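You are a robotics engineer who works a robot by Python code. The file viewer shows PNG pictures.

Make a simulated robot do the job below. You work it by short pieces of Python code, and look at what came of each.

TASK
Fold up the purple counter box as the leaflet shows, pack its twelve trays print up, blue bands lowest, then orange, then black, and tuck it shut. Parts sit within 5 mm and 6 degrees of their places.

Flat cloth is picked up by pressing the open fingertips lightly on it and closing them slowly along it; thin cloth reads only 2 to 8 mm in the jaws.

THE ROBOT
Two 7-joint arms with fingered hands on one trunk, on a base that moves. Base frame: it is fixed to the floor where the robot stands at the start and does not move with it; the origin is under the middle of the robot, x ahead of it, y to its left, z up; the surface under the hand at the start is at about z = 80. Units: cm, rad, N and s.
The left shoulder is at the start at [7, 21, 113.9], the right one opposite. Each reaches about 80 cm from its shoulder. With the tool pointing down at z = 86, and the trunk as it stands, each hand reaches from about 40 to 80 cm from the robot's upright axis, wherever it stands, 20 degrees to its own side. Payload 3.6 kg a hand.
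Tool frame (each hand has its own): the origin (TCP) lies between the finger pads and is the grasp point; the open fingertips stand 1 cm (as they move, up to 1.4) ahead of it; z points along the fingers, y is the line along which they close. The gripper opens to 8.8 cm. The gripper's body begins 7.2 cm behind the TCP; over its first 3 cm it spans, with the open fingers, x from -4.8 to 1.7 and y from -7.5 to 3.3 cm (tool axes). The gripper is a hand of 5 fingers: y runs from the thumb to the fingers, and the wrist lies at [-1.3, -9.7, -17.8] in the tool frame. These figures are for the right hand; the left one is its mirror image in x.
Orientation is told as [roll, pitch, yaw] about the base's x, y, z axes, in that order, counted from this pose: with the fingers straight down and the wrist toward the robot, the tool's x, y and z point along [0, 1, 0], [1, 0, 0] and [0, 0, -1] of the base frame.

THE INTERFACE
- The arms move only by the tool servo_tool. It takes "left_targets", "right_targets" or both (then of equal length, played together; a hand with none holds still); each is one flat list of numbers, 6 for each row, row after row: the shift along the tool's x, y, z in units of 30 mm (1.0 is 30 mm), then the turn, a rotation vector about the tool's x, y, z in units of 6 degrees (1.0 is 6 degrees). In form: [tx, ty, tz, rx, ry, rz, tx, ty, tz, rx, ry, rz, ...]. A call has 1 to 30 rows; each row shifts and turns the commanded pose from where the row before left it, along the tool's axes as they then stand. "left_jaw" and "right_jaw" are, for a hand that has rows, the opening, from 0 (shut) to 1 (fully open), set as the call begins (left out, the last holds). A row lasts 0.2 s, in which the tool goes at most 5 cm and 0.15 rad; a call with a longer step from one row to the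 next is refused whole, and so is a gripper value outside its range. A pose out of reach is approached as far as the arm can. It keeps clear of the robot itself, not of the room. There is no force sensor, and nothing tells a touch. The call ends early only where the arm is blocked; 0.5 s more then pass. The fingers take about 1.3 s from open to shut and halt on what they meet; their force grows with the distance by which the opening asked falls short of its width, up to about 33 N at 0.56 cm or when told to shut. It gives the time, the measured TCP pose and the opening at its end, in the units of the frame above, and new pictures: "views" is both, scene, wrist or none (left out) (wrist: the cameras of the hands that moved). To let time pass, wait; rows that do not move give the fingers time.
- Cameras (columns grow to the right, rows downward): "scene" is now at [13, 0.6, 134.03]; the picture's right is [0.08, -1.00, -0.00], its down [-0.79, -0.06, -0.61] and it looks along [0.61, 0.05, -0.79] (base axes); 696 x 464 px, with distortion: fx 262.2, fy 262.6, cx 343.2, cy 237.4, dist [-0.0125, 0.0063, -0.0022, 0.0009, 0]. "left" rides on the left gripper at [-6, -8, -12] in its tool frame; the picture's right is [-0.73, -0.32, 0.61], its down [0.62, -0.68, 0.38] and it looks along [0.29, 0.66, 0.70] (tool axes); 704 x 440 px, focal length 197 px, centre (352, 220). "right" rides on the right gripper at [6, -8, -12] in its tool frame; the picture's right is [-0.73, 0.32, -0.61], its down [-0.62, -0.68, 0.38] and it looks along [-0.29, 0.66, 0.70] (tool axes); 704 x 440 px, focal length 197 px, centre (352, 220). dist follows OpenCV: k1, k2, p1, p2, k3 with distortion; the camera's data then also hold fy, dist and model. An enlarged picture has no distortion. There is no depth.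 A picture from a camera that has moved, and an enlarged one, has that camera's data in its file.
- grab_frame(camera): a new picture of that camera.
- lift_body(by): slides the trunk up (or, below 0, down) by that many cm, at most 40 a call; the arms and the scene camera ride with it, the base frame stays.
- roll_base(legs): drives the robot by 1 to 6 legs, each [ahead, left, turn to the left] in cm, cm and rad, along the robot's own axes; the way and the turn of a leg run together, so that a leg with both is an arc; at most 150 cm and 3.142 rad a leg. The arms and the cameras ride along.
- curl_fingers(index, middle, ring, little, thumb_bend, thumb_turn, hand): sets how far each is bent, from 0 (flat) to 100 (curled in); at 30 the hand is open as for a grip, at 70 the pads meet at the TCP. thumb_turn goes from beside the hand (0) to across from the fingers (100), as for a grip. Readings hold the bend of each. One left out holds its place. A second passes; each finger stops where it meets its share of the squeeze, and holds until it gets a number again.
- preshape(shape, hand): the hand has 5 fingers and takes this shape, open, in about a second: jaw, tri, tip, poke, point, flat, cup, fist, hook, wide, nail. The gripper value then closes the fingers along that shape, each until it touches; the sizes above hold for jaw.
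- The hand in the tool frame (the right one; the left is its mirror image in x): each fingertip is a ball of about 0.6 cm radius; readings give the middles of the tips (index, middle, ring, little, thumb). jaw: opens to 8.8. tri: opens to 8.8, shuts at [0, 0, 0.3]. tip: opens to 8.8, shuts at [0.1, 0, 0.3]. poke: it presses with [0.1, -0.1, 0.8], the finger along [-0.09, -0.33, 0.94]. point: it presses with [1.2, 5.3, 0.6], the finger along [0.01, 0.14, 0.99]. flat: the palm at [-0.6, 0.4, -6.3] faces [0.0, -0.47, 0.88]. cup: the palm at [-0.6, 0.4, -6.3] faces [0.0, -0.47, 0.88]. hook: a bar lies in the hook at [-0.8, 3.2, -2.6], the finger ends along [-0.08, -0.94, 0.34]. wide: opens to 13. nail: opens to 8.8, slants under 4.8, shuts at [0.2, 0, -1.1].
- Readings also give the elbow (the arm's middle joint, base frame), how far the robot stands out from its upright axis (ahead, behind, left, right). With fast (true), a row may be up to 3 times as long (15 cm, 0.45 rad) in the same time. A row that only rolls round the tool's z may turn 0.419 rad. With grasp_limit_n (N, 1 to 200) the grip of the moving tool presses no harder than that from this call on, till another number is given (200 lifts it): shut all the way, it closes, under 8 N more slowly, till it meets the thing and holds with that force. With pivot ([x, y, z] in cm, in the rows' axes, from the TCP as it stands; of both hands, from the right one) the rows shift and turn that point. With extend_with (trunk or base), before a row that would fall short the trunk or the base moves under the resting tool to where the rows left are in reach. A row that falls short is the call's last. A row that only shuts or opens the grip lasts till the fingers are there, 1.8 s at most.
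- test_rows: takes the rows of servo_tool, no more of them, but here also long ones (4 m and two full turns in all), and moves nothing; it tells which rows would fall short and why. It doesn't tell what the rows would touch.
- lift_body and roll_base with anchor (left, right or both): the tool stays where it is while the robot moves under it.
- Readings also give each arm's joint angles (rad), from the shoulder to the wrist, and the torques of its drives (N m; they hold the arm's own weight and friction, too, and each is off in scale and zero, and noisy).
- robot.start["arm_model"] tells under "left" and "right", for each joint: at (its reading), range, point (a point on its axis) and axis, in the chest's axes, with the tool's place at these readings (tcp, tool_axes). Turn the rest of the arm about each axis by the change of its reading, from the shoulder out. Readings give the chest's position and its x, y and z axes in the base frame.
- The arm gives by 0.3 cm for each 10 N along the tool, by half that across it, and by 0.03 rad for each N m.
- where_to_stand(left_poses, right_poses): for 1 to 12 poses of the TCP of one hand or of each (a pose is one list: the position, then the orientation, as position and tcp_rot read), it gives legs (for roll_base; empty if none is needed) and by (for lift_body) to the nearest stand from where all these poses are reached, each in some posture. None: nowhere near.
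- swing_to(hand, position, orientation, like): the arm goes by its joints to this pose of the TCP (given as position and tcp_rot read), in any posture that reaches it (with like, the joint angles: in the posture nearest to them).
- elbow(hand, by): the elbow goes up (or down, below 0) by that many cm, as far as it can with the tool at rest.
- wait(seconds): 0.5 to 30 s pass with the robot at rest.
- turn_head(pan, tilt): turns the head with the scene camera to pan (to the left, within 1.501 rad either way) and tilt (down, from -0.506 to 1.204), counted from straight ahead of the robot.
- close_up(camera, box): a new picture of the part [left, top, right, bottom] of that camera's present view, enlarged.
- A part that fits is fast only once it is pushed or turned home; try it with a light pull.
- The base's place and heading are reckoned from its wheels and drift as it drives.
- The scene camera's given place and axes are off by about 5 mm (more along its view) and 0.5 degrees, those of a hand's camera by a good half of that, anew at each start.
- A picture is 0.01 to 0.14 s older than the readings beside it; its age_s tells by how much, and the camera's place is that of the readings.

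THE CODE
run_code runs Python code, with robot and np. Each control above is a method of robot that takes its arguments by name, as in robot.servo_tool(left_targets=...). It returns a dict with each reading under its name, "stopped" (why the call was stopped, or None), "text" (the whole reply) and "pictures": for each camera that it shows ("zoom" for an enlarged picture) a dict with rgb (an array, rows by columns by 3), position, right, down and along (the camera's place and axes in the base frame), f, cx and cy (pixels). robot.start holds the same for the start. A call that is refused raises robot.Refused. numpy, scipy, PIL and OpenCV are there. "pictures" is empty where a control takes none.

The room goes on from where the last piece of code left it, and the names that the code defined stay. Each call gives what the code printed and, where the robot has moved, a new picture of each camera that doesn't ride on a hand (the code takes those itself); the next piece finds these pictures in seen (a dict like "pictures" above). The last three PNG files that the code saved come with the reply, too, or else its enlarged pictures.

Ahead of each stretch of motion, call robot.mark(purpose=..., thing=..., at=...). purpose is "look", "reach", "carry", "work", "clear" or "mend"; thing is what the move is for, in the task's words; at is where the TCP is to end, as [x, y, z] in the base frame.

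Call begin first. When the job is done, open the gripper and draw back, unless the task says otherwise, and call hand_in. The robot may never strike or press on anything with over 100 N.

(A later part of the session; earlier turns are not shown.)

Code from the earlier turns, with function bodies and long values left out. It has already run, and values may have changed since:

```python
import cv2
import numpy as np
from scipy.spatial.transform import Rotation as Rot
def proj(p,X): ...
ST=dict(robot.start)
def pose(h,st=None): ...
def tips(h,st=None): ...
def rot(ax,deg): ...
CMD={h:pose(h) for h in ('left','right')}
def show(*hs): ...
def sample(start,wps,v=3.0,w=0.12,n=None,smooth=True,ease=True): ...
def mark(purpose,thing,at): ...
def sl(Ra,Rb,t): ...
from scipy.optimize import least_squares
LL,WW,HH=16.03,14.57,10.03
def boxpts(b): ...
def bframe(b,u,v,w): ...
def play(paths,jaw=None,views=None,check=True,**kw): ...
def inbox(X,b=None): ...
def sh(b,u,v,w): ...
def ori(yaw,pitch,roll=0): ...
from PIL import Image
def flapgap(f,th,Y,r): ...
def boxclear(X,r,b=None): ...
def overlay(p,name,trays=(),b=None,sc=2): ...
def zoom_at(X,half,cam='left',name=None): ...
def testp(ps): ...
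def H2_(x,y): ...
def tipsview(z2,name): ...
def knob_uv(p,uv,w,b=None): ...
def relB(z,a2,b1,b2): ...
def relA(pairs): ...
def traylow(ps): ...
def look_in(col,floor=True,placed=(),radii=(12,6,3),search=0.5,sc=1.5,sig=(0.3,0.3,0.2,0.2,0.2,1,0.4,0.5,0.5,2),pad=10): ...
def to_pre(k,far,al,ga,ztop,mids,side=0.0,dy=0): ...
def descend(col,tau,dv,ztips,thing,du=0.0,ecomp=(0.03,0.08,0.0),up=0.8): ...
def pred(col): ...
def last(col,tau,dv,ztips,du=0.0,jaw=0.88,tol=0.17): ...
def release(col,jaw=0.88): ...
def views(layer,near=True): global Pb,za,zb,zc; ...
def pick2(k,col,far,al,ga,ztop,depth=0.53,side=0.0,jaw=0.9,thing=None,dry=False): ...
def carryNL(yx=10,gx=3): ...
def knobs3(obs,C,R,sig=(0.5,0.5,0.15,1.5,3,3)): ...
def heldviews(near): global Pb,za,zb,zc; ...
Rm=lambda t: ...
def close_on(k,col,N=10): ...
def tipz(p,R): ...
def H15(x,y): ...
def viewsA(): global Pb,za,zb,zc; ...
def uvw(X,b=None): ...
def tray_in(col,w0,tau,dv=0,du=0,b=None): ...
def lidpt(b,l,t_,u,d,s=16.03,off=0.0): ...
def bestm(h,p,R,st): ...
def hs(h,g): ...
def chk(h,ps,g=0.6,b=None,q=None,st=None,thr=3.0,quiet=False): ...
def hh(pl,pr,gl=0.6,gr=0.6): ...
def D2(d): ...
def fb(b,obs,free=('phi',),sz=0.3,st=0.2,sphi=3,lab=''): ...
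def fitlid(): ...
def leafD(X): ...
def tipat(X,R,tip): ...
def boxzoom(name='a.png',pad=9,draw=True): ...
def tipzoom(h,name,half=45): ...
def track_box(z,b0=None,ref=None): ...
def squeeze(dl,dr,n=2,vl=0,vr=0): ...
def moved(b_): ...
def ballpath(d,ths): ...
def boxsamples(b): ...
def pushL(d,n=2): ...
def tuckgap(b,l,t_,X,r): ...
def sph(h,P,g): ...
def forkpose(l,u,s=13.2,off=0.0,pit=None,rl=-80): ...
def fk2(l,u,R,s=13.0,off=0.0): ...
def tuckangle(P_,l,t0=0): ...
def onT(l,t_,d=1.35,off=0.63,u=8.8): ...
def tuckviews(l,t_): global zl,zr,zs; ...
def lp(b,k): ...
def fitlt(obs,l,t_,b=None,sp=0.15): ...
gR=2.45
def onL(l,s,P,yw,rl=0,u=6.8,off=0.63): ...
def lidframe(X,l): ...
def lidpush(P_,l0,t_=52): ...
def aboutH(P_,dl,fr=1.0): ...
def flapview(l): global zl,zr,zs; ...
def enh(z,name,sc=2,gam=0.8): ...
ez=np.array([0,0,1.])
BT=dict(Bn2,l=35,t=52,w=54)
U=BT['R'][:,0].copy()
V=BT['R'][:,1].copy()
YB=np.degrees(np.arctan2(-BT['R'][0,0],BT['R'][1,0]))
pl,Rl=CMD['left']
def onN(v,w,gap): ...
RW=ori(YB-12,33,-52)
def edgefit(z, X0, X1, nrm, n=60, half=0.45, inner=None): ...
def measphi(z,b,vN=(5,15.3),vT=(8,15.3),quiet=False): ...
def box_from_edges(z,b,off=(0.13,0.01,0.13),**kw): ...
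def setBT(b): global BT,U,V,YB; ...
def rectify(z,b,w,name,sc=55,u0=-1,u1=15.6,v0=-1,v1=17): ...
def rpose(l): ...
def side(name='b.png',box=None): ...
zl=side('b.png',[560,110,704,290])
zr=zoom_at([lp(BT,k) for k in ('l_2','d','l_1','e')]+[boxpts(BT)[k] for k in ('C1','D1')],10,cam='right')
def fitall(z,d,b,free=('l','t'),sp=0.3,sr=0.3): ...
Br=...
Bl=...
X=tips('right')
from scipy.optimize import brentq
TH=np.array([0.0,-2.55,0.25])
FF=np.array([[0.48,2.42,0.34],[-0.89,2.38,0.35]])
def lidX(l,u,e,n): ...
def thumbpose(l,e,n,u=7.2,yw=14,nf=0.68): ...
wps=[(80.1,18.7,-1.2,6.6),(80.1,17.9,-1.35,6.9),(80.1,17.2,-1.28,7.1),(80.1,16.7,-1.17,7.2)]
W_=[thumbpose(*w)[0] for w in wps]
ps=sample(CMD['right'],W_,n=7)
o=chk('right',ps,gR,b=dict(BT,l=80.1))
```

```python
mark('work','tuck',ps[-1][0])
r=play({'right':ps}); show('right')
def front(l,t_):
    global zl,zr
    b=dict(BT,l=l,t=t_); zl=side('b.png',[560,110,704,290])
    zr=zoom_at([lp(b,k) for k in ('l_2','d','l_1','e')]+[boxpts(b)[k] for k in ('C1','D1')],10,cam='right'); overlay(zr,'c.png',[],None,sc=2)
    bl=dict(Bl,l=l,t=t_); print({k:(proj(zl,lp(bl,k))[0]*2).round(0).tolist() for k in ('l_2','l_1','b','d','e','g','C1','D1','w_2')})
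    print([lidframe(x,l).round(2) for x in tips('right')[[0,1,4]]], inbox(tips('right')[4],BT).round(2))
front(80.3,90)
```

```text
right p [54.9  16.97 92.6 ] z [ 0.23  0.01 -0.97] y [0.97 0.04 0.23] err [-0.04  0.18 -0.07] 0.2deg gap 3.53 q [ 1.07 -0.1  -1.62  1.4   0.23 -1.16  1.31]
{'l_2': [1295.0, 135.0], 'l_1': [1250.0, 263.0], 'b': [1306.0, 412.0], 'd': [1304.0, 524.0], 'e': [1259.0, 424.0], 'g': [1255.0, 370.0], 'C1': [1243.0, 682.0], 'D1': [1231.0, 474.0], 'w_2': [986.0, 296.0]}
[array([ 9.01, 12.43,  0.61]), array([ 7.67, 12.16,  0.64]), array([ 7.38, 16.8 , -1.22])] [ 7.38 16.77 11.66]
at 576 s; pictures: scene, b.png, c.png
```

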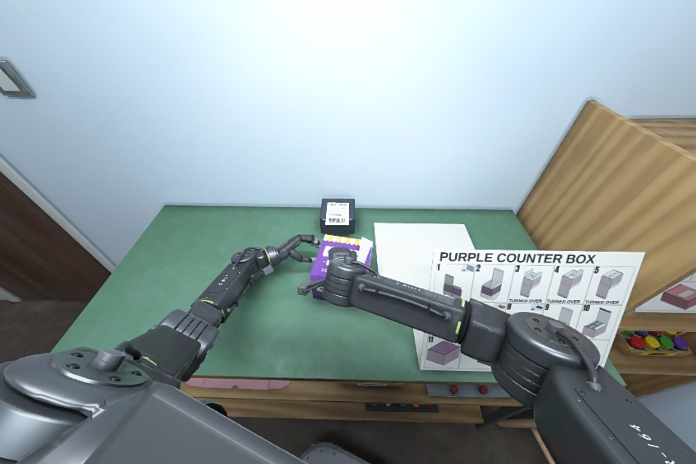

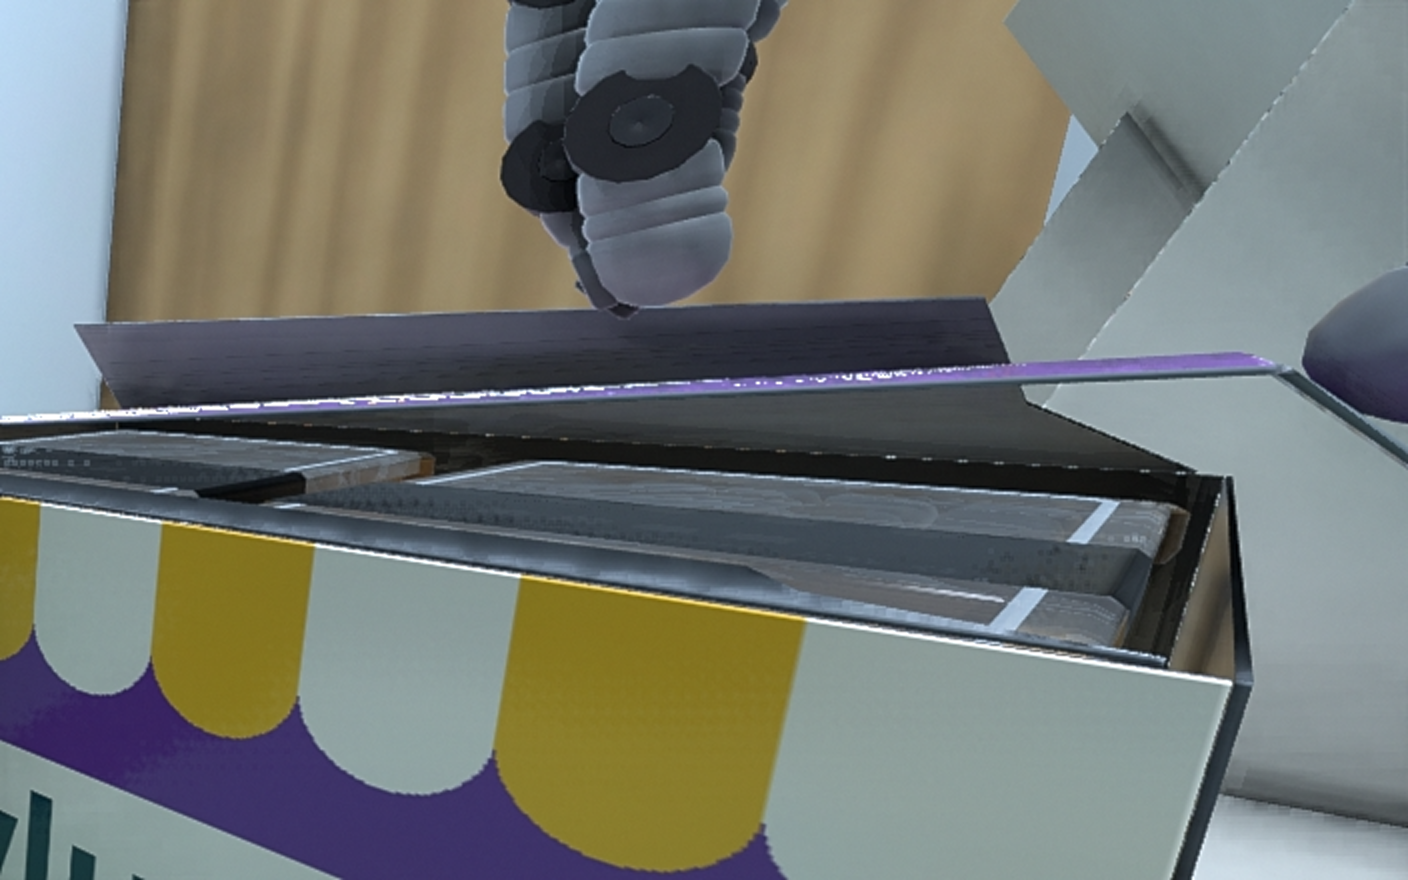

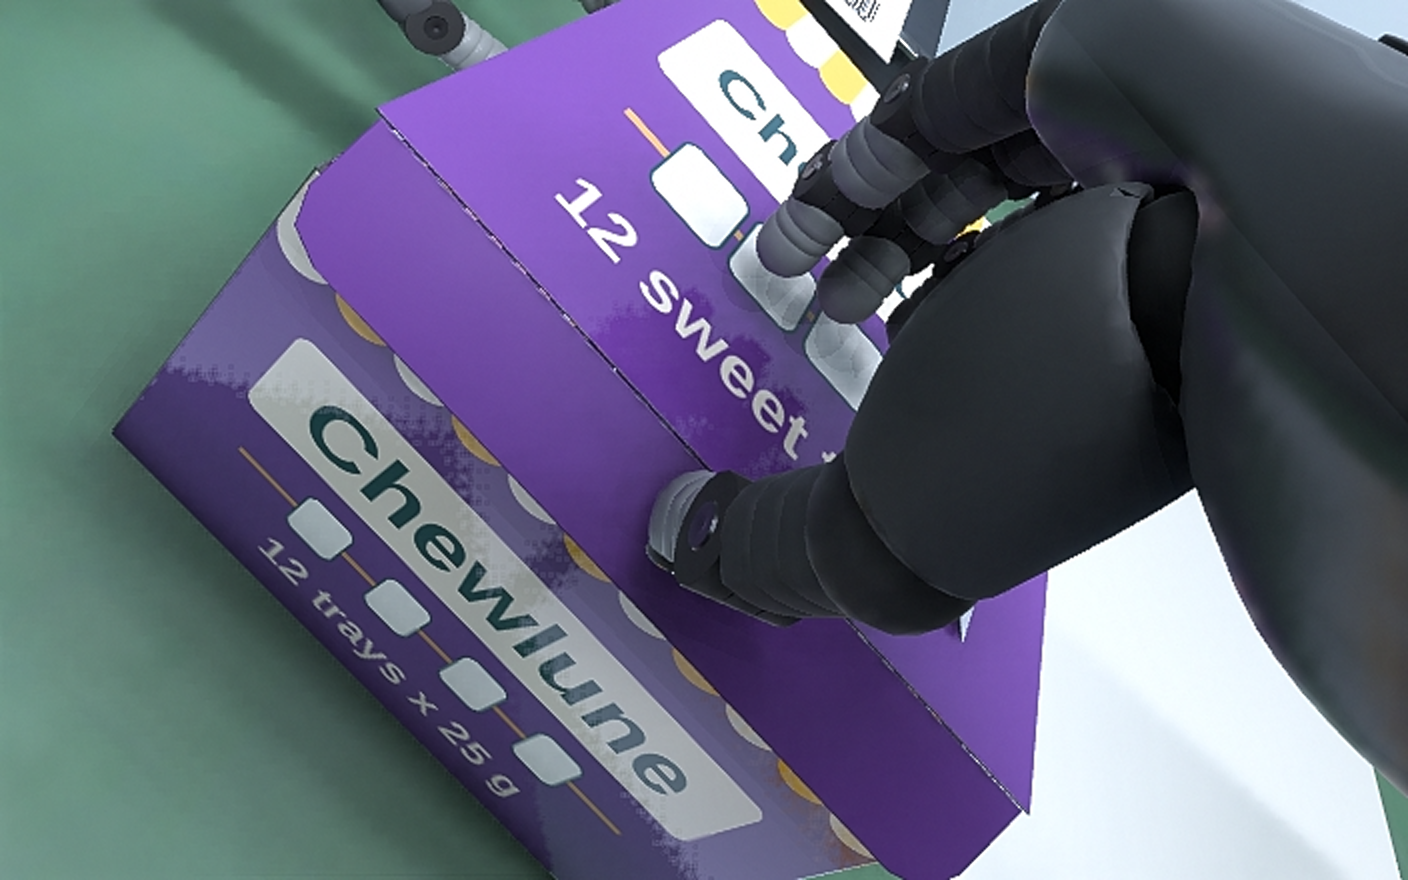

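```python
z=side('b.png',[590,205,700,262])
print({k:(proj(z,lp(dict(Bl,n=90),k))[0]*2).round(0).tolist() for k in ('n_2','n_3','n_4','C1','D1')})
print({k:(proj(z,lp(dict(Bl,n=85),k))[0]*2).round(0).tolist() for k in ('n_2','n_3','n_4','C1','D1')})
z_=side('c.png',[340,180,460,235])
print({k:(proj(z_,lp(dict(Bl,n=90),k))[0]*2).round(0).tolist() for k in ('n_0','n_1','B1','A1')})
```

```text
{'n_2': [-288.0, 369.0], 'n_3': [-113.0, 440.0], 'n_4': [779.0, 610.0], 'C1': [1028.0, 646.0], 'D1': [995.0, 101.0]}
{'n_2': [-281.0, 328.0], 'n_3': [-110.0, 421.0], 'n_4': [779.0, 610.0], 'C1': [1028.0, 646.0], 'D1': [995.0, 101.0]}
{'n_0': [68.0, 392.0], 'n_1': [257.0, 386.0], 'B1': [53.0, 390.0], 'A1': [1173.0, 308.0]}
at 576 s; pictures: b.png, c.png
```

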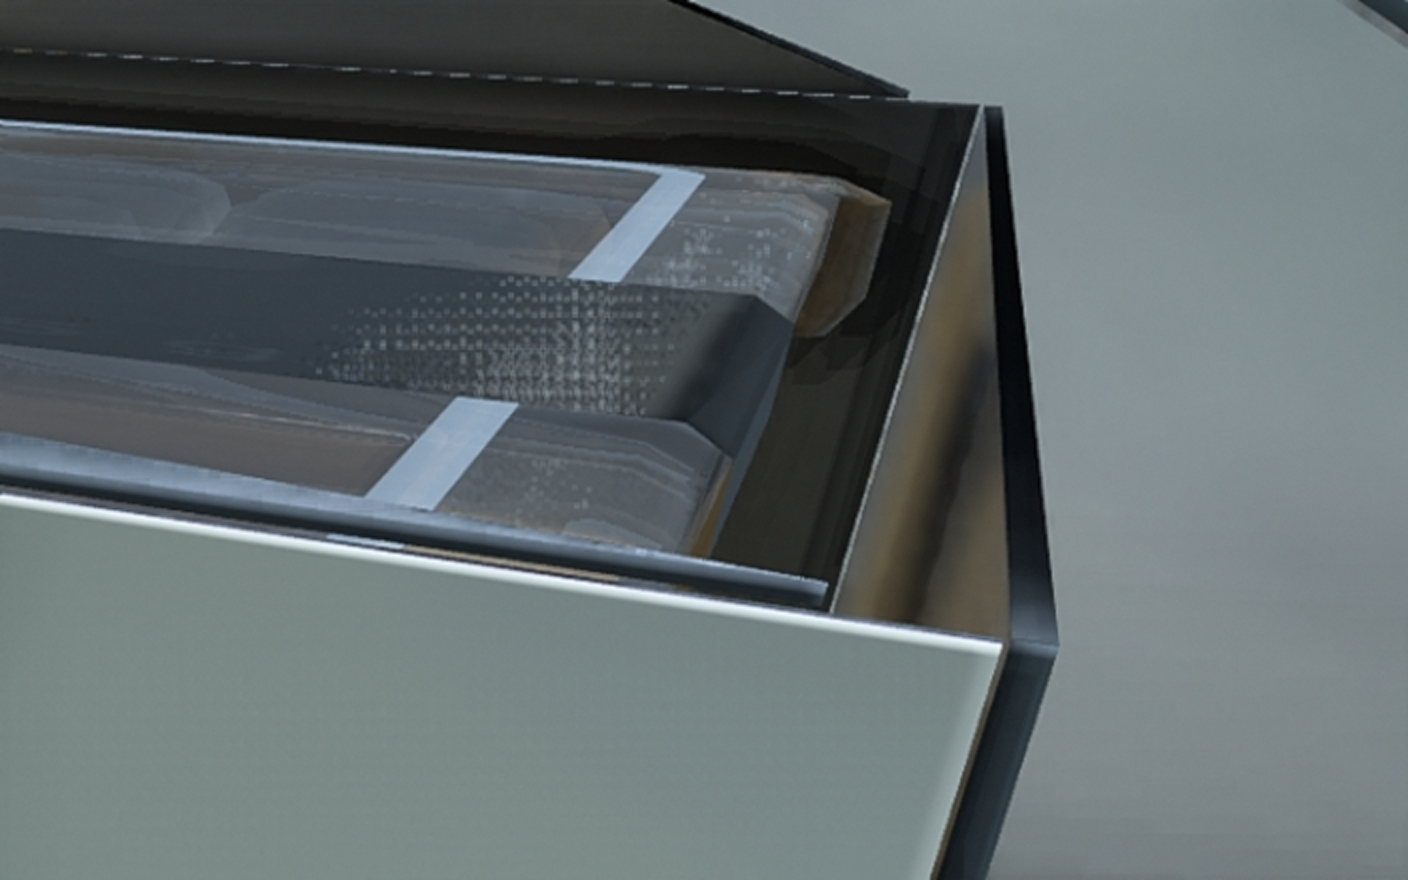

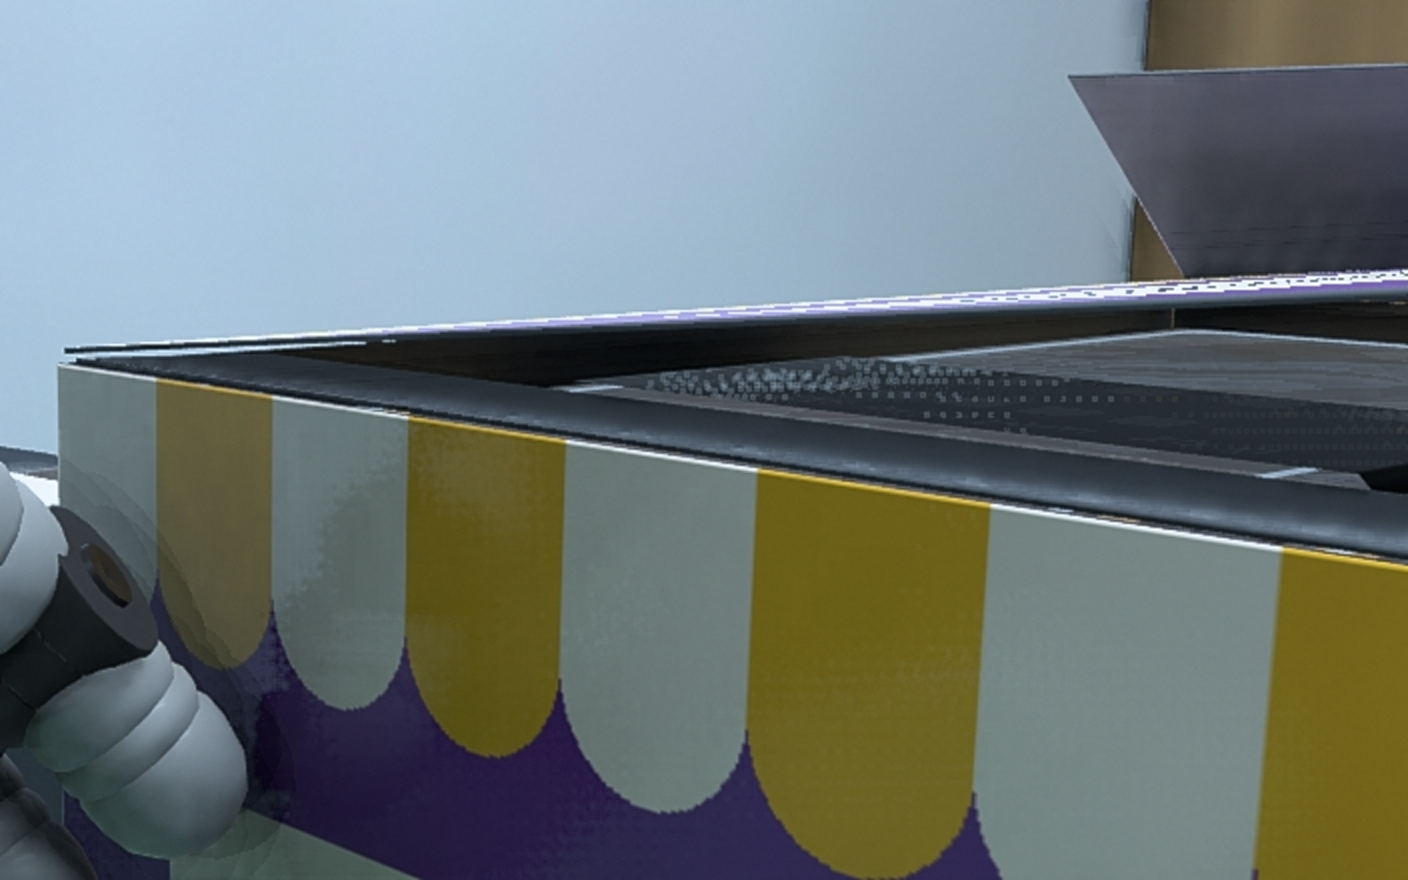

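```python
z=side('b.png',[530,205,620,250])
for n_ in (85,90,95,100): print(n_,{k:(proj(z,lp(dict(Bl,n=n_),k))[0]*2).round(0).tolist() for k in ('n_2','n_3')})
print((proj(z,[sh(Bl,WW,v,HH) for v in (12.5,13,13.5,14,14.5)])*2).round(0))
```

```text
85 {'n_2': [595.0, 397.0], 'n_3': [804.0, 510.0]}
90 {'n_2': [586.0, 447.0], 'n_3': [800.0, 534.0]}
95 {'n_2': [576.0, 498.0], 'n_3': [795.0, 558.0]}
100 {'n_2': [565.0, 548.0], 'n_3': [789.0, 583.0]}
[[-412.  414.]
 [-168.  449.]
 [ 105.  488.]
 [ 412.  532.]
 [ 761.  581.]]
at 576 s; pictures: b.png
```

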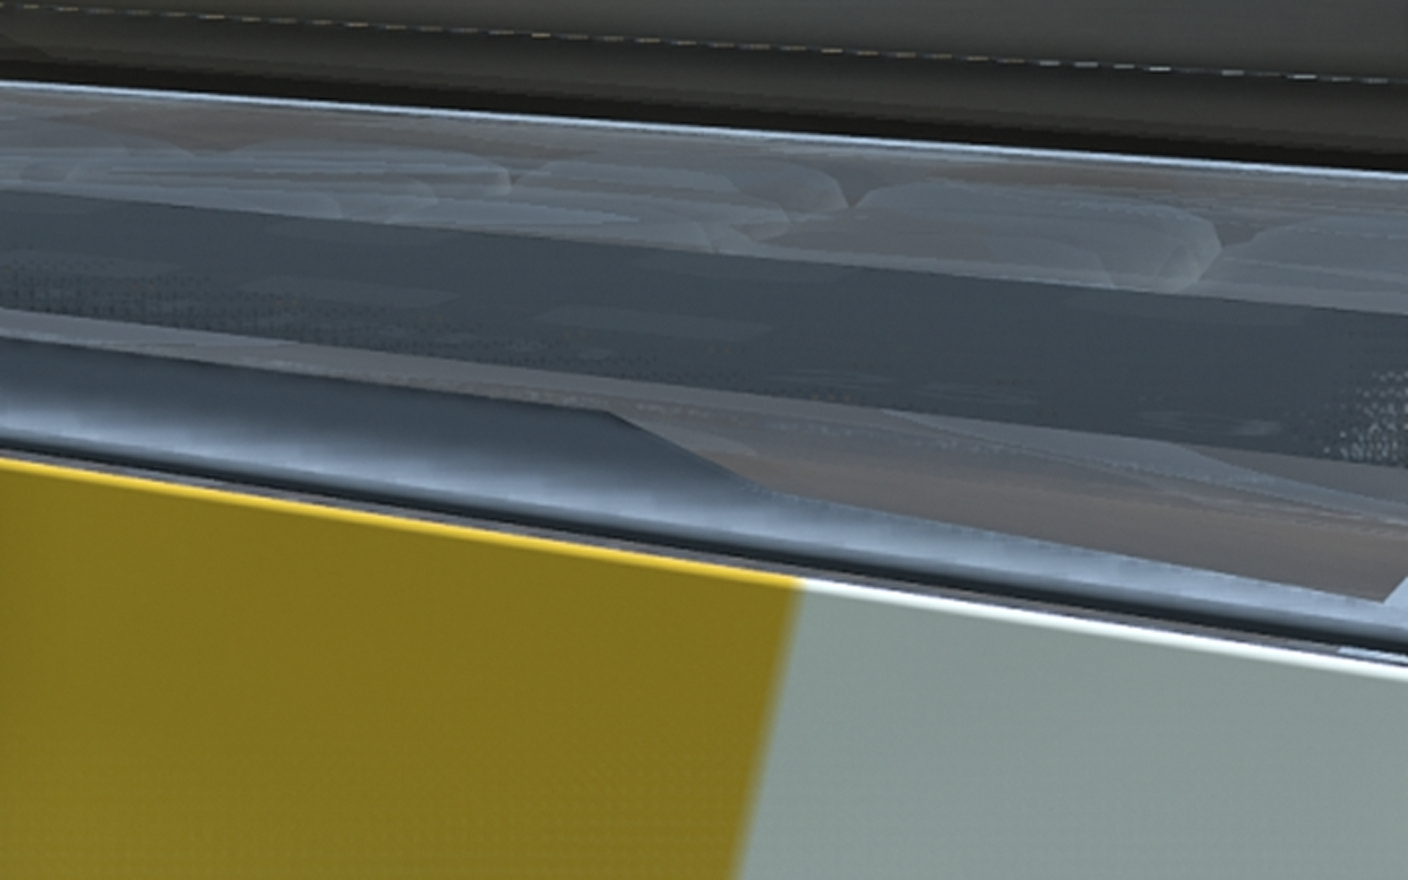

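```python
W_=[onL(75,13.6,15,14,0,7.0),onL(67,15.2,16,13,0,6.6),onL(62,17.8,19,11,0,5.8),onL(62,20.5,22,9,0,5.0)]
ps=sample(CMD['right'],W_,v=1.8)
o=chk('right',ps,gR,b=dict(BT,l=84)); print(hh([CMD['left']]*len(ps),ps,1.96,gR))
for p_ in ps: print(lidpush(p_,40))
assert min(x['m'] for x in o)>0.05
mark('mend','lid',ps[-1][0])
r=play({'right':ps}); show('right')
zB=side('b.png',[330,0,704,280])
zs1=boxzoom(draw=False); overlay(zs1,'a.png',[],None,sc=2)
p=robot.grab_frame(camera='right')['pictures']['right']; Image.fromarray(cv2.resize(np.asarray(p['rgb']).astype(np.uint8),None,fx=2,fy=2,interpolation=cv2.INTER_CUBIC)).save('c.png')
```

```text
right 7 {'Fw': (1.98, 'th', 0), 'w': (2.26, 'lit', 0), 'l': (0.83, 'th', 0)} arm: m 0.06 clr 10.9 err 0.0 [ 1.66 -0.17 -2.08  1.83  0.46 -1.36  2.07] [ 30. -10. 128.]
(12.3, 'th+', 'idx', 0)
(np.float64(77.75), np.str_('idx'), 0.05, -0.46, array([ 6.9, 17.3, -1.4]))
(np.float64(72.75), np.str_('idx'), -0.0, 0.46, array([ 6.5, 18.3, -1.9]))
(np.float64(67.5), np.str_('idx'), -0.0, 1.31, array([ 6.4, 19.1, -2.3]))
(np.float64(63.0), np.str_('mid'), 0.02, 2.55, array([ 6. , 20.2, -2.9]))
(np.float64(60.0), np.str_('mid'), 1.45, 4.02, array([ 5.7, 21.5, -3.6]))
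(np.float64(60.0), np.str_('mid'), 3.11, 5.48, array([ 5.3, 23. , -3.7]))
(np.float64(60.5), np.str_('mid'), 3.85, 6.15, array([ 5.1, 23.7, -3.7]))
right p [48.57 15.73 99.54] z [ 0.38 -0.02 -0.93] y [ 0.93 -0.05  0.38] err [-0.02 -0.07 -0.14] 0.1deg gap 3.53 q [ 1.57 -0.11 -2.    1.84  0.39 -1.42  1.96]
at 578 s; pictures: scene, b.png, a.png, c.png
```

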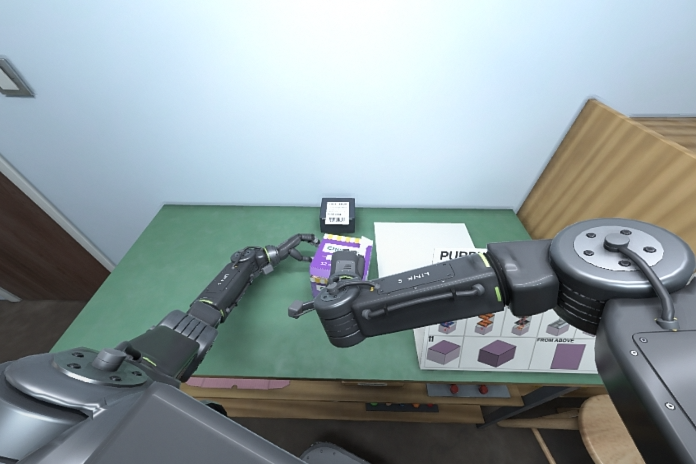

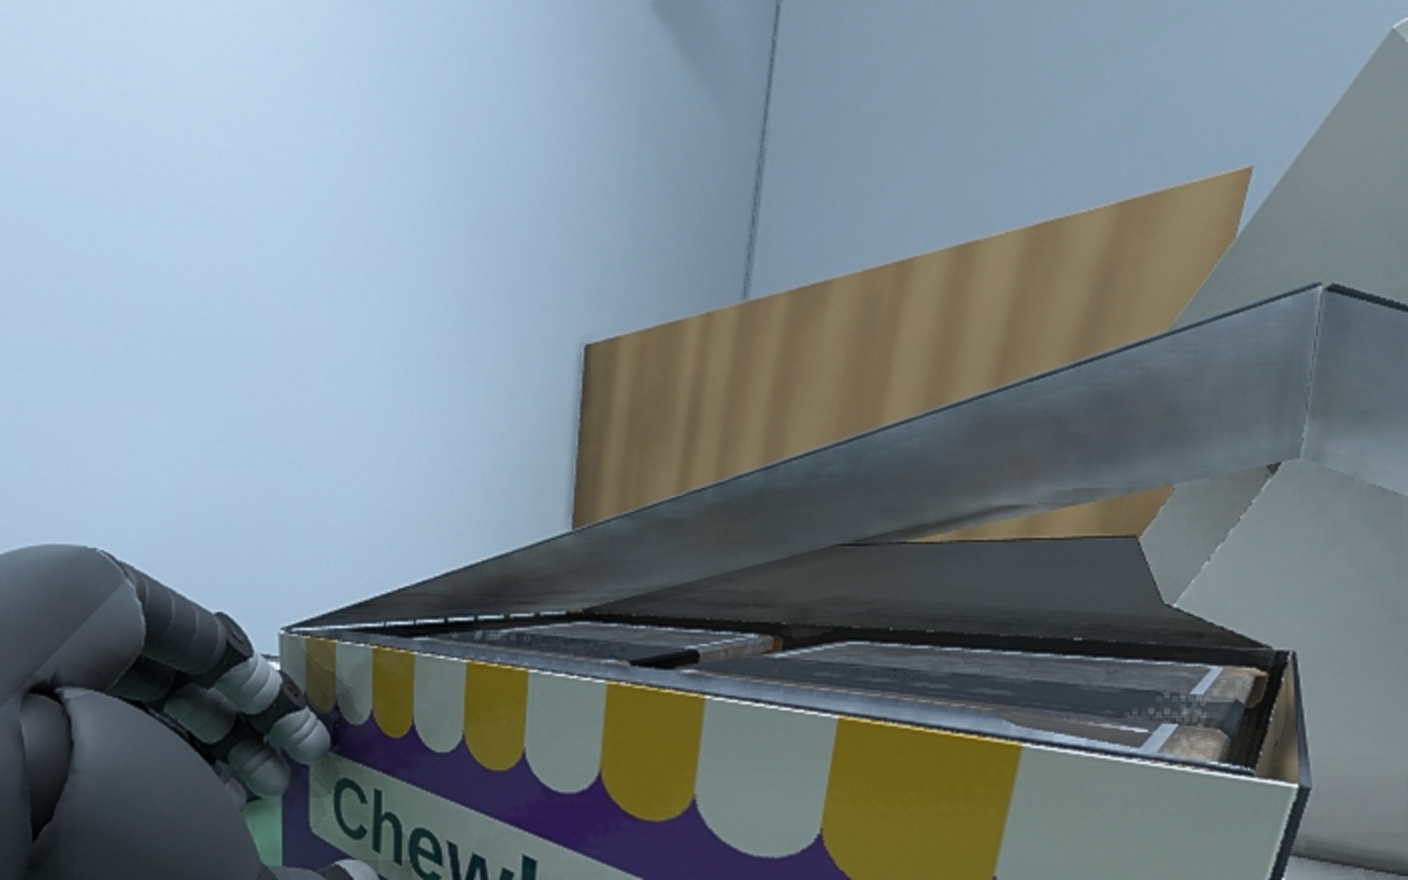

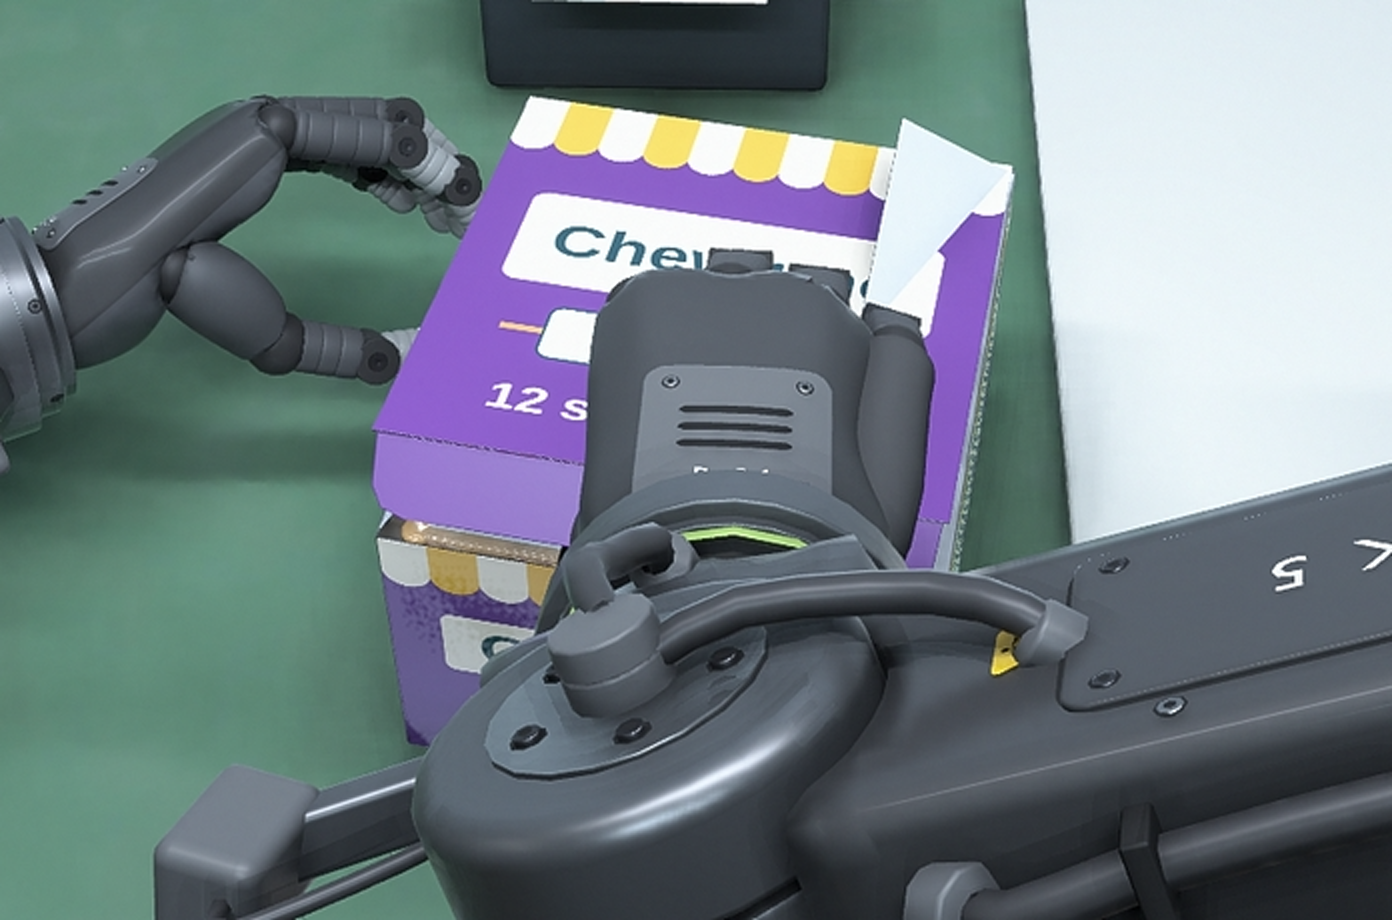

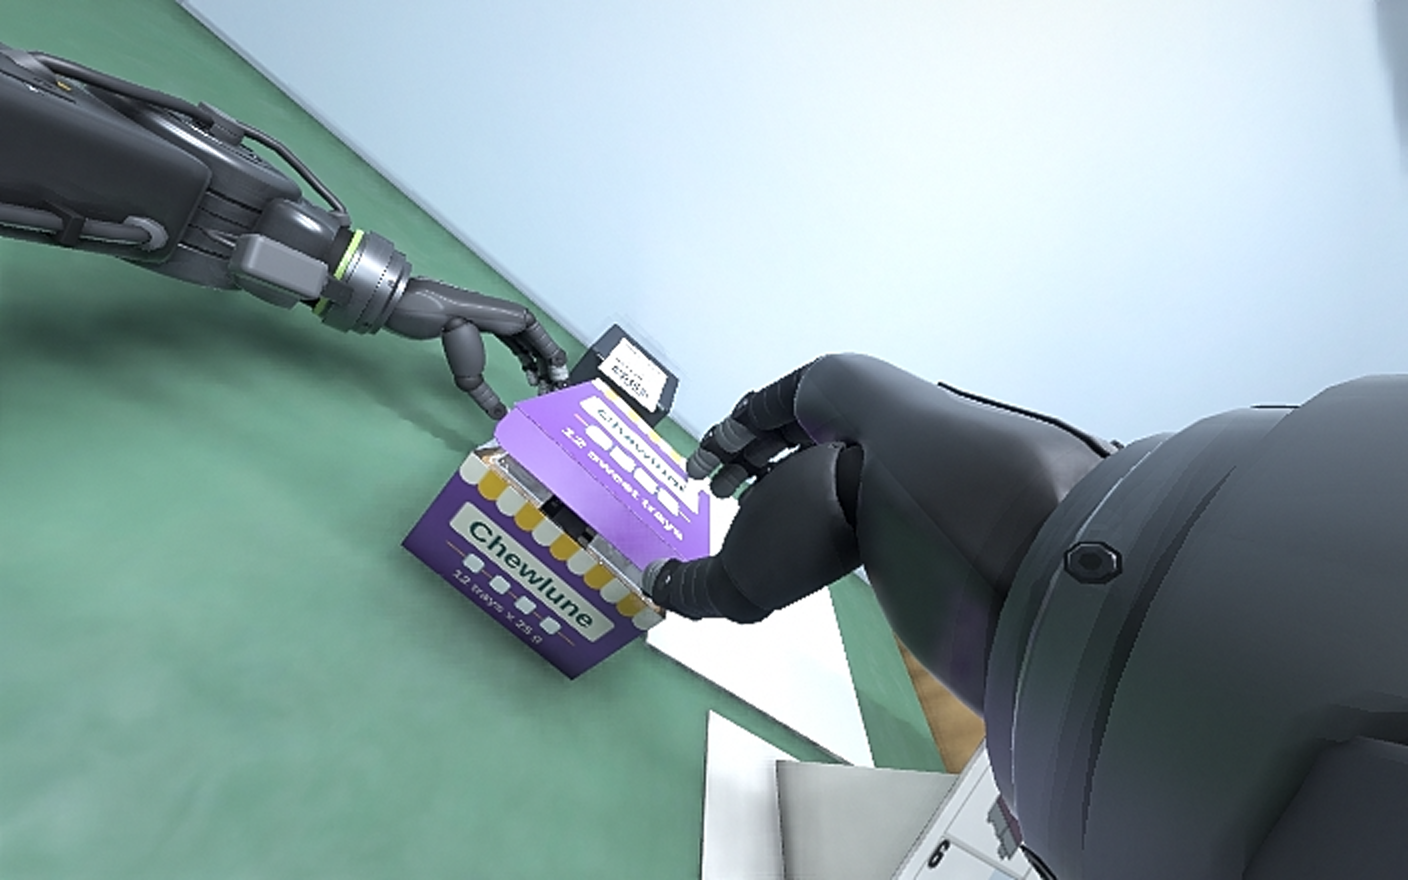

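```python
Bl2=fitall(zB,{'C1':(1308,787),'D1':(1293,651),'l_2':(1324,286),'l_1':(1302,458),'w_2':(1138,537),'B1':(281,632)},Bl,free=('l','w'),sp=0.1,sr=0.2)
L0_=Bl2['l']; BT['l']=L0_; BT['t']=50
Rf=rot([0,0,1],YB+4.58)@Rl   # the earlier fork
gL=3.25; TL=np.array([0,-gL,0.2])
def lclear(P_,l,g=gL,t_=50):
    X,r,Nm=sph('left',P_,g); Y=inbox(X,BT); Nm=np.array(Nm); th=np.array([n[:2]=='th' for n in Nm]); out={}
    for nm,m in (('th',th),('fing',np.array([n[:3] in('idx','mid','rin') for n in Nm])),('lit',np.array([n[:3]=='lit' for n in Nm])),('palm',np.array([n[:2] in('pa','ca','cu','wr') for n in Nm]))):
        g1,i,n1=flapgap('l',l,Y[m],r[m]); g2=tuckgap(BT,l,t_,X[m],r[m])[0]; out[nm]=(round(float(g1),2),round(float(-n1),1),round(float(g2),1))
    c=boxclear(X,r,dict(BT,l=l)); out['box']=round(float(min(c[k][0] for k in ('N','n','Fw','Kw'))),2); return out
for R_,nm in ((RW,'RW'),(ori(YB-12,42,-52),'b'),(ori(YB-20,45,-50),'c'),(ori(YB-5,50,-60),'d')):
    P_=tipat(bframe(BT,12.9,12.6,11.15),R_,TL); print(nm,(BT['R'].T@R_).T.round(2).tolist(),lclear(P_,L0_)); chk('left',[P_],gL,thr=-1)
print((BT['R'].T@Rf).T.round(2))
```

```text
shift uvw [-0.07  0.01 -0.01] rot [-0.03 -0.11  0.04] {'l': '76.2+-0.1', 'w': '54.2+-0.8'} {'C1': [-1.0, -0.0], 'D1': [2.0, -0.0], 'l_2': [1.0, -0.0], 'l_1': [-1.0, 0.0], 'w_2': [-0.0, -0.0], 'B1': [-1.0, 7.0]}
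RW [[0.53, -0.53, -0.66], [-0.15, -0.83, 0.54], [-0.83, -0.19, -0.52]] {'th': (0.29, -0.9, 1.9), 'fing': (1.11, 1.7, 6.8), 'lit': (1.08, 1.6, 9.0), 'palm': (4.91, 4.3, 5.5), 'box': 0.49}
left 1 {} arm: m 0.76 clr 9.3 err 0.0 [-0.    0.67 -0.09  1.51 -0.91  0.63  2.24] [ 26.  50. 101.]
b [[0.49, -0.64, -0.59], [-0.15, -0.73, 0.67], [-0.86, -0.24, -0.46]] {'th': (0.5, -1.3, 1.9), 'fing': (1.96, 2.6, 6.3), 'lit': (1.91, 2.5, 8.7), 'palm': (4.93, 4.8, 5.2), 'box': 0.49}
left 1 {} arm: m 0.64 clr 7.8 err 0.0 [ 0.    0.57  0.    1.45 -0.84  0.78  2.01] [ 26.  48. 100.]
c [[0.42, -0.73, -0.54], [-0.24, -0.66, 0.71], [-0.88, -0.17, -0.45]] {'th': (0.49, -1.3, 2.2), 'fing': (2.24, 2.8, 6.3), 'lit': (2.27, 2.9, 8.8), 'palm': (4.94, 4.5, 5.4), 'box': 0.49}
left 1 {} arm: m 0.48 clr 8.1 err 0.0 [ 0.08  0.57 -0.02  1.35 -0.83  0.94  1.95] [ 27.  47. 100.]
d [[0.44, -0.7, -0.56], [-0.06, -0.64, 0.77], [-0.9, -0.31, -0.32]] {'th': (0.83, -1.6, 2.1), 'fing': (2.5, 3.1, 5.9), 'lit': (2.44, 2.9, 8.5), 'palm': (4.84, 4.0, 5.1), 'box': 0.49}
left 1 {} arm: m 0.49 clr 6.2 err 0.0 [ 0.01  0.45  0.09  1.35 -0.74  0.92  1.82] [25. 45. 98.]
[[ 0.34 -0.24 -0.91]
 [ 0.37 -0.85  0.36]
 [-0.86 -0.46 -0.2 ]]
at 578 s; pictures: none, as the robot has not moved
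```

```python
dL=0.33*U+0.2*V+0.05*ez
BL=dict(BT,p=BT['p']+dL)
def lclear(P_,l,g=gL,t_=50):
    X,r,Nm=sph('left',P_,g); Y=inbox(X,BL); Nm=np.array(Nm); th=np.array([n[:2]=='th' for n in Nm]); out={}
    for nm,m in (('th',th),('fing',np.array([n[:3] in('idx','mid','rin') for n in Nm])),('lit',np.array([n[:3]=='lit' for n in Nm])),('palm',np.array([n[:2] in('pa','ca','cu','wr') for n in Nm]))):
        g1,i,n1=flapgap('l',l,Y[m],r[m]); g2=tuckgap(BL,l,t_,X[m],r[m])[0]; out[nm]=(round(float(g1),2),round(float(-n1),1),round(float(g2),1))
    c=boxclear(X,r,dict(BL,l=l)); out['box']=round(float(min(c[k][0] for k in ('N','n','Fw','Kw'))),2); return out
def lidlift(P_,l0,g=gL):
    X,r,Nm=sph('left',P_,g); Y=inbox(X,BL); th=np.array([n[:2]=='th' for n in Nm])
    for l in np.arange(l0,-20,-0.25):
        g1,i,n1=flapgap('l',l,Y[th],r[th])
        if g1>-0.01 and n1>0: return l
Rb_=ori(YB-12,42,-52); Rf2=sl(Rf,Rb_,0.2)
def lth(l,s,u,f,n=-0.7): return tipat(lidX(l,u,s,n)+dL,sl(Rb_,Rf2,f),TL)
p0,R0=CMD['left']
E0=tipat(bframe(BL,17.2,12.2,11.3),Rb_,TL); E1=tipat(bframe(BL,12.9,12.6,11.25),Rb_,TL)
pa=sample(CMD['left'],[(p0+2.2*U+0.6*V+1.0*ez,R0),(0.5*(p0+E0[0])+2.0*U+1.0*ez,sl(R0,Rb_,0.6)),E0,E1],v=2.2)
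arc=[lth(72,12.6,12.6,0.0),lth(60,12.4,12.2,0.2),lth(45,12.2,11.8,0.5),lth(30,12.0,11.5,0.8),lth(15,12.0,11.3,1.0)]
pb=sample(E1,arc,v=1.8)
gs=np.minimum(gL,2+0.6*np.arange(len(pa)))
for p_,g_ in zip(pa,gs): print(lclear(p_,L0_,g_))
l=L0_
for p_ in pb: l=lidlift(p_,l); print(l,lclear(p_,l))
o=chk('left',pa+pb,gL,thr=-9); print(np.array([x['q'] for x in o])[::3].round(2)); print(testp(pa+pb)); print(hh(pa+pb,[CMD['right']]*len(pa+pb),gL,gR))
X,r,Nm=sph('right',pose('right'),gR); Y=inbox(X,BT); print('right hand radius from hinge',(np.hypot(Y[:,1],Y[:,2]-HH)-r).min())
```

```text
{'th': (5.99, -6.0, 11.5), 'fing': (2.6, -2.2, 12.8), 'lit': (6.17, -4.4, 17.0), 'palm': (6.86, -0.1, 9.2), 'box': 1.06}
{'th': (6.24, -5.5, 11.4), 'fing': (2.74, -1.4, 13.0), 'lit': (6.42, -2.9, 16.8), 'palm': (8.26, 0.9, 10.6), 'box': 2.31}
{'th': (5.75, -4.6, 10.0), 'fing': (2.54, 0.5, 12.2), 'lit': (5.93, -0.9, 15.7), 'palm': (8.69, 2.2, 11.2), 'box': 2.67}
{'th': (4.9, -3.5, 8.5), 'fing': (2.89, 1.8, 10.8), 'lit': (5.74, 0.6, 14.2), 'palm': (8.94, 3.3, 11.1), 'box': 3.51}
{'th': (3.93, -2.5, 6.8), 'fing': (3.27, 2.9, 9.4), 'lit': (5.48, 1.7, 12.7), 'palm': (8.91, 4.3, 10.3), 'box': 3.09}
{'th': (2.85, -1.7, 4.9), 'fing': (3.34, 3.2, 8.0), 'lit': (5.06, 2.6, 11.0), 'palm': (8.58, 5.0, 9.3), 'box': 2.52}
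{'th': (1.59, -1.8, 3.4), 'fing': (2.5, 2.7, 7.0), 'lit': (3.58, 2.6, 9.6), 'palm': (7.08, 4.9, 7.6), 'box': 1.11}
{'th': (0.75, -1.4, 2.3), 'fing': (2.05, 2.6, 6.7), 'lit': (2.28, 2.6, 9.1), 'palm': (5.58, 4.9, 6.0), 'box': 0.59}
{'th': (0.4, -1.2, 1.9), 'fing': (2.05, 2.7, 6.4), 'lit': (2.01, 2.6, 8.7), 'palm': (5.0, 4.9, 5.3), 'box': 0.59}
73.72152983067748 {'th': (0.02, -0.8, 1.7), 'fing': (2.67, 3.3, 6.5), 'lit': (2.63, 3.2, 8.6), 'palm': (5.06, 4.0, 5.3), 'box': 1.54}
65.97152983067748 {'th': (0.03, -0.8, 1.4), 'fing': (3.29, 3.9, 5.9), 'lit': (3.28, 3.9, 8.2), 'palm': (4.64, 3.5, 4.8), 'box': 3.24}
58.72152983067748 {'th': (0.01, -0.9, 1.3), 'fing': (3.83, 4.4, 5.6), 'lit': (3.78, 4.4, 8.0), 'palm': (4.32, 3.0, 4.5), 'box': 4.83}
51.72152983067748 {'th': (-0.01, -0.9, 1.2), 'fing': (4.33, 4.9, 5.4), 'lit': (4.22, 4.8, 7.7), 'palm': (4.05, 2.4, 4.2), 'box': 6.34}
44.72152983067748 {'th': (-0.01, -0.6, 1.3), 'fing': (4.77, 5.4, 5.2), 'lit': (4.6, 5.2, 7.6), 'palm': (3.83, 1.9, 4.0), 'box': 7.68}
36.22152983067748 {'th': (0.01, -0.6, 1.6), 'fing': (4.5, 4.3, 4.6), 'lit': (4.69, 5.2, 7.3), 'palm': (3.57, 0.8, 3.8), 'box': 8.82}
27.721529830677483 {'th': (-0.0, -0.6, 1.9), 'fing': (4.04, 3.5, 4.2), 'lit': (4.77, 5.3, 7.0), 'palm': (3.43, 2.0, 3.6), 'box': 9.79}
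19.221529830677483 {'th': (-0.01, -0.6, 2.3), 'fing': (3.65, 2.7, 3.8), 'lit': (4.85, 5.3, 6.8), 'palm': (3.21, 1.2, 3.4), 'box': 10.57}
15.221529830677483 {'th': (0.03, -0.7, 2.4), 'fing': (3.48, 2.2, 3.7), 'lit': (4.83, 5.3, 6.7), 'palm': (3.14, 0.8, 3.3), 'box': 10.72}
left 18 {} arm: m 0.42 clr 7.9 err 0.0 [ 0.18  0.69 -0.18  1.55 -0.81  0.24  2.57] [ 31.  48. 102.]
[[ 0.33  0.54 -0.09  0.83 -0.87  0.99  1.94]
 [ 0.15  0.61  0.    1.12 -0.81  0.96  1.98]
 [-0.02  0.61  0.05  1.41 -0.8   0.85  2.  ]
 [-0.01  0.59  0.    1.49 -0.84  0.76  2.04]
 [ 0.01  0.64 -0.03  1.59 -0.84  0.56  2.27]
 [ 0.11  0.67 -0.12  1.6  -0.82  0.32  2.5 ]]
every row is in reach
(9.0, 'th', 'idx', 12)
right hand radius from hinge 19.816258002917127
at 578 s; pictures: scene
```

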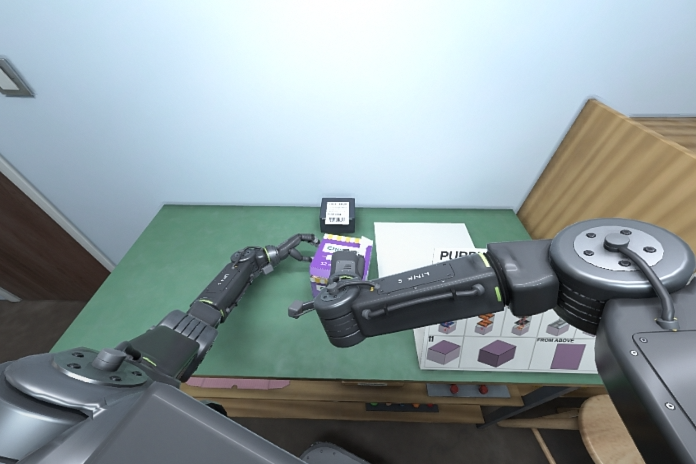

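```python
mark('mend','lid',pa[-1][0])
r=play({'left':pa[:1]}); r=play({'left':pa[1:]},jaw={'left':0.6}); show('left')
print(np.round(ST['left_fingertips'],2),inbox(tips('left')[4],BL).round(2))
z=zoom_at([tips('left')[4],lp(BT,'l_2'),lp(BT,'C1')],25,cam='right'); overlay(z,'c.png',[],None,sc=2)
p=robot.grab_frame(camera='left')['pictures']['left']; Image.fromarray(cv2.resize(np.asarray(p['rgb']).astype(np.uint8),None,fx=2,fy=2,interpolation=cv2.INTER_CUBIC)).save('b.png')
```

```text
left p [59.38 20.96 93.63] z [ 0.05 -0.89 -0.46] y [ 0.68 -0.3   0.67] err [-0.36 -0.03 -0.02] 0.2deg gap 5.13 q [-0.02  0.57  0.01  1.47 -0.84  0.78  2.01]
[[-0.51  3.22  0.35]
 [ 0.99  3.19  0.32]
 [ 2.3   3.31  0.  ]
 [ 3.55  3.53 -1.  ]
 [ 0.   -3.36  0.19]] [12.82 13.04 11.17]
at 581 s; pictures: scene, c.png, b.png
```

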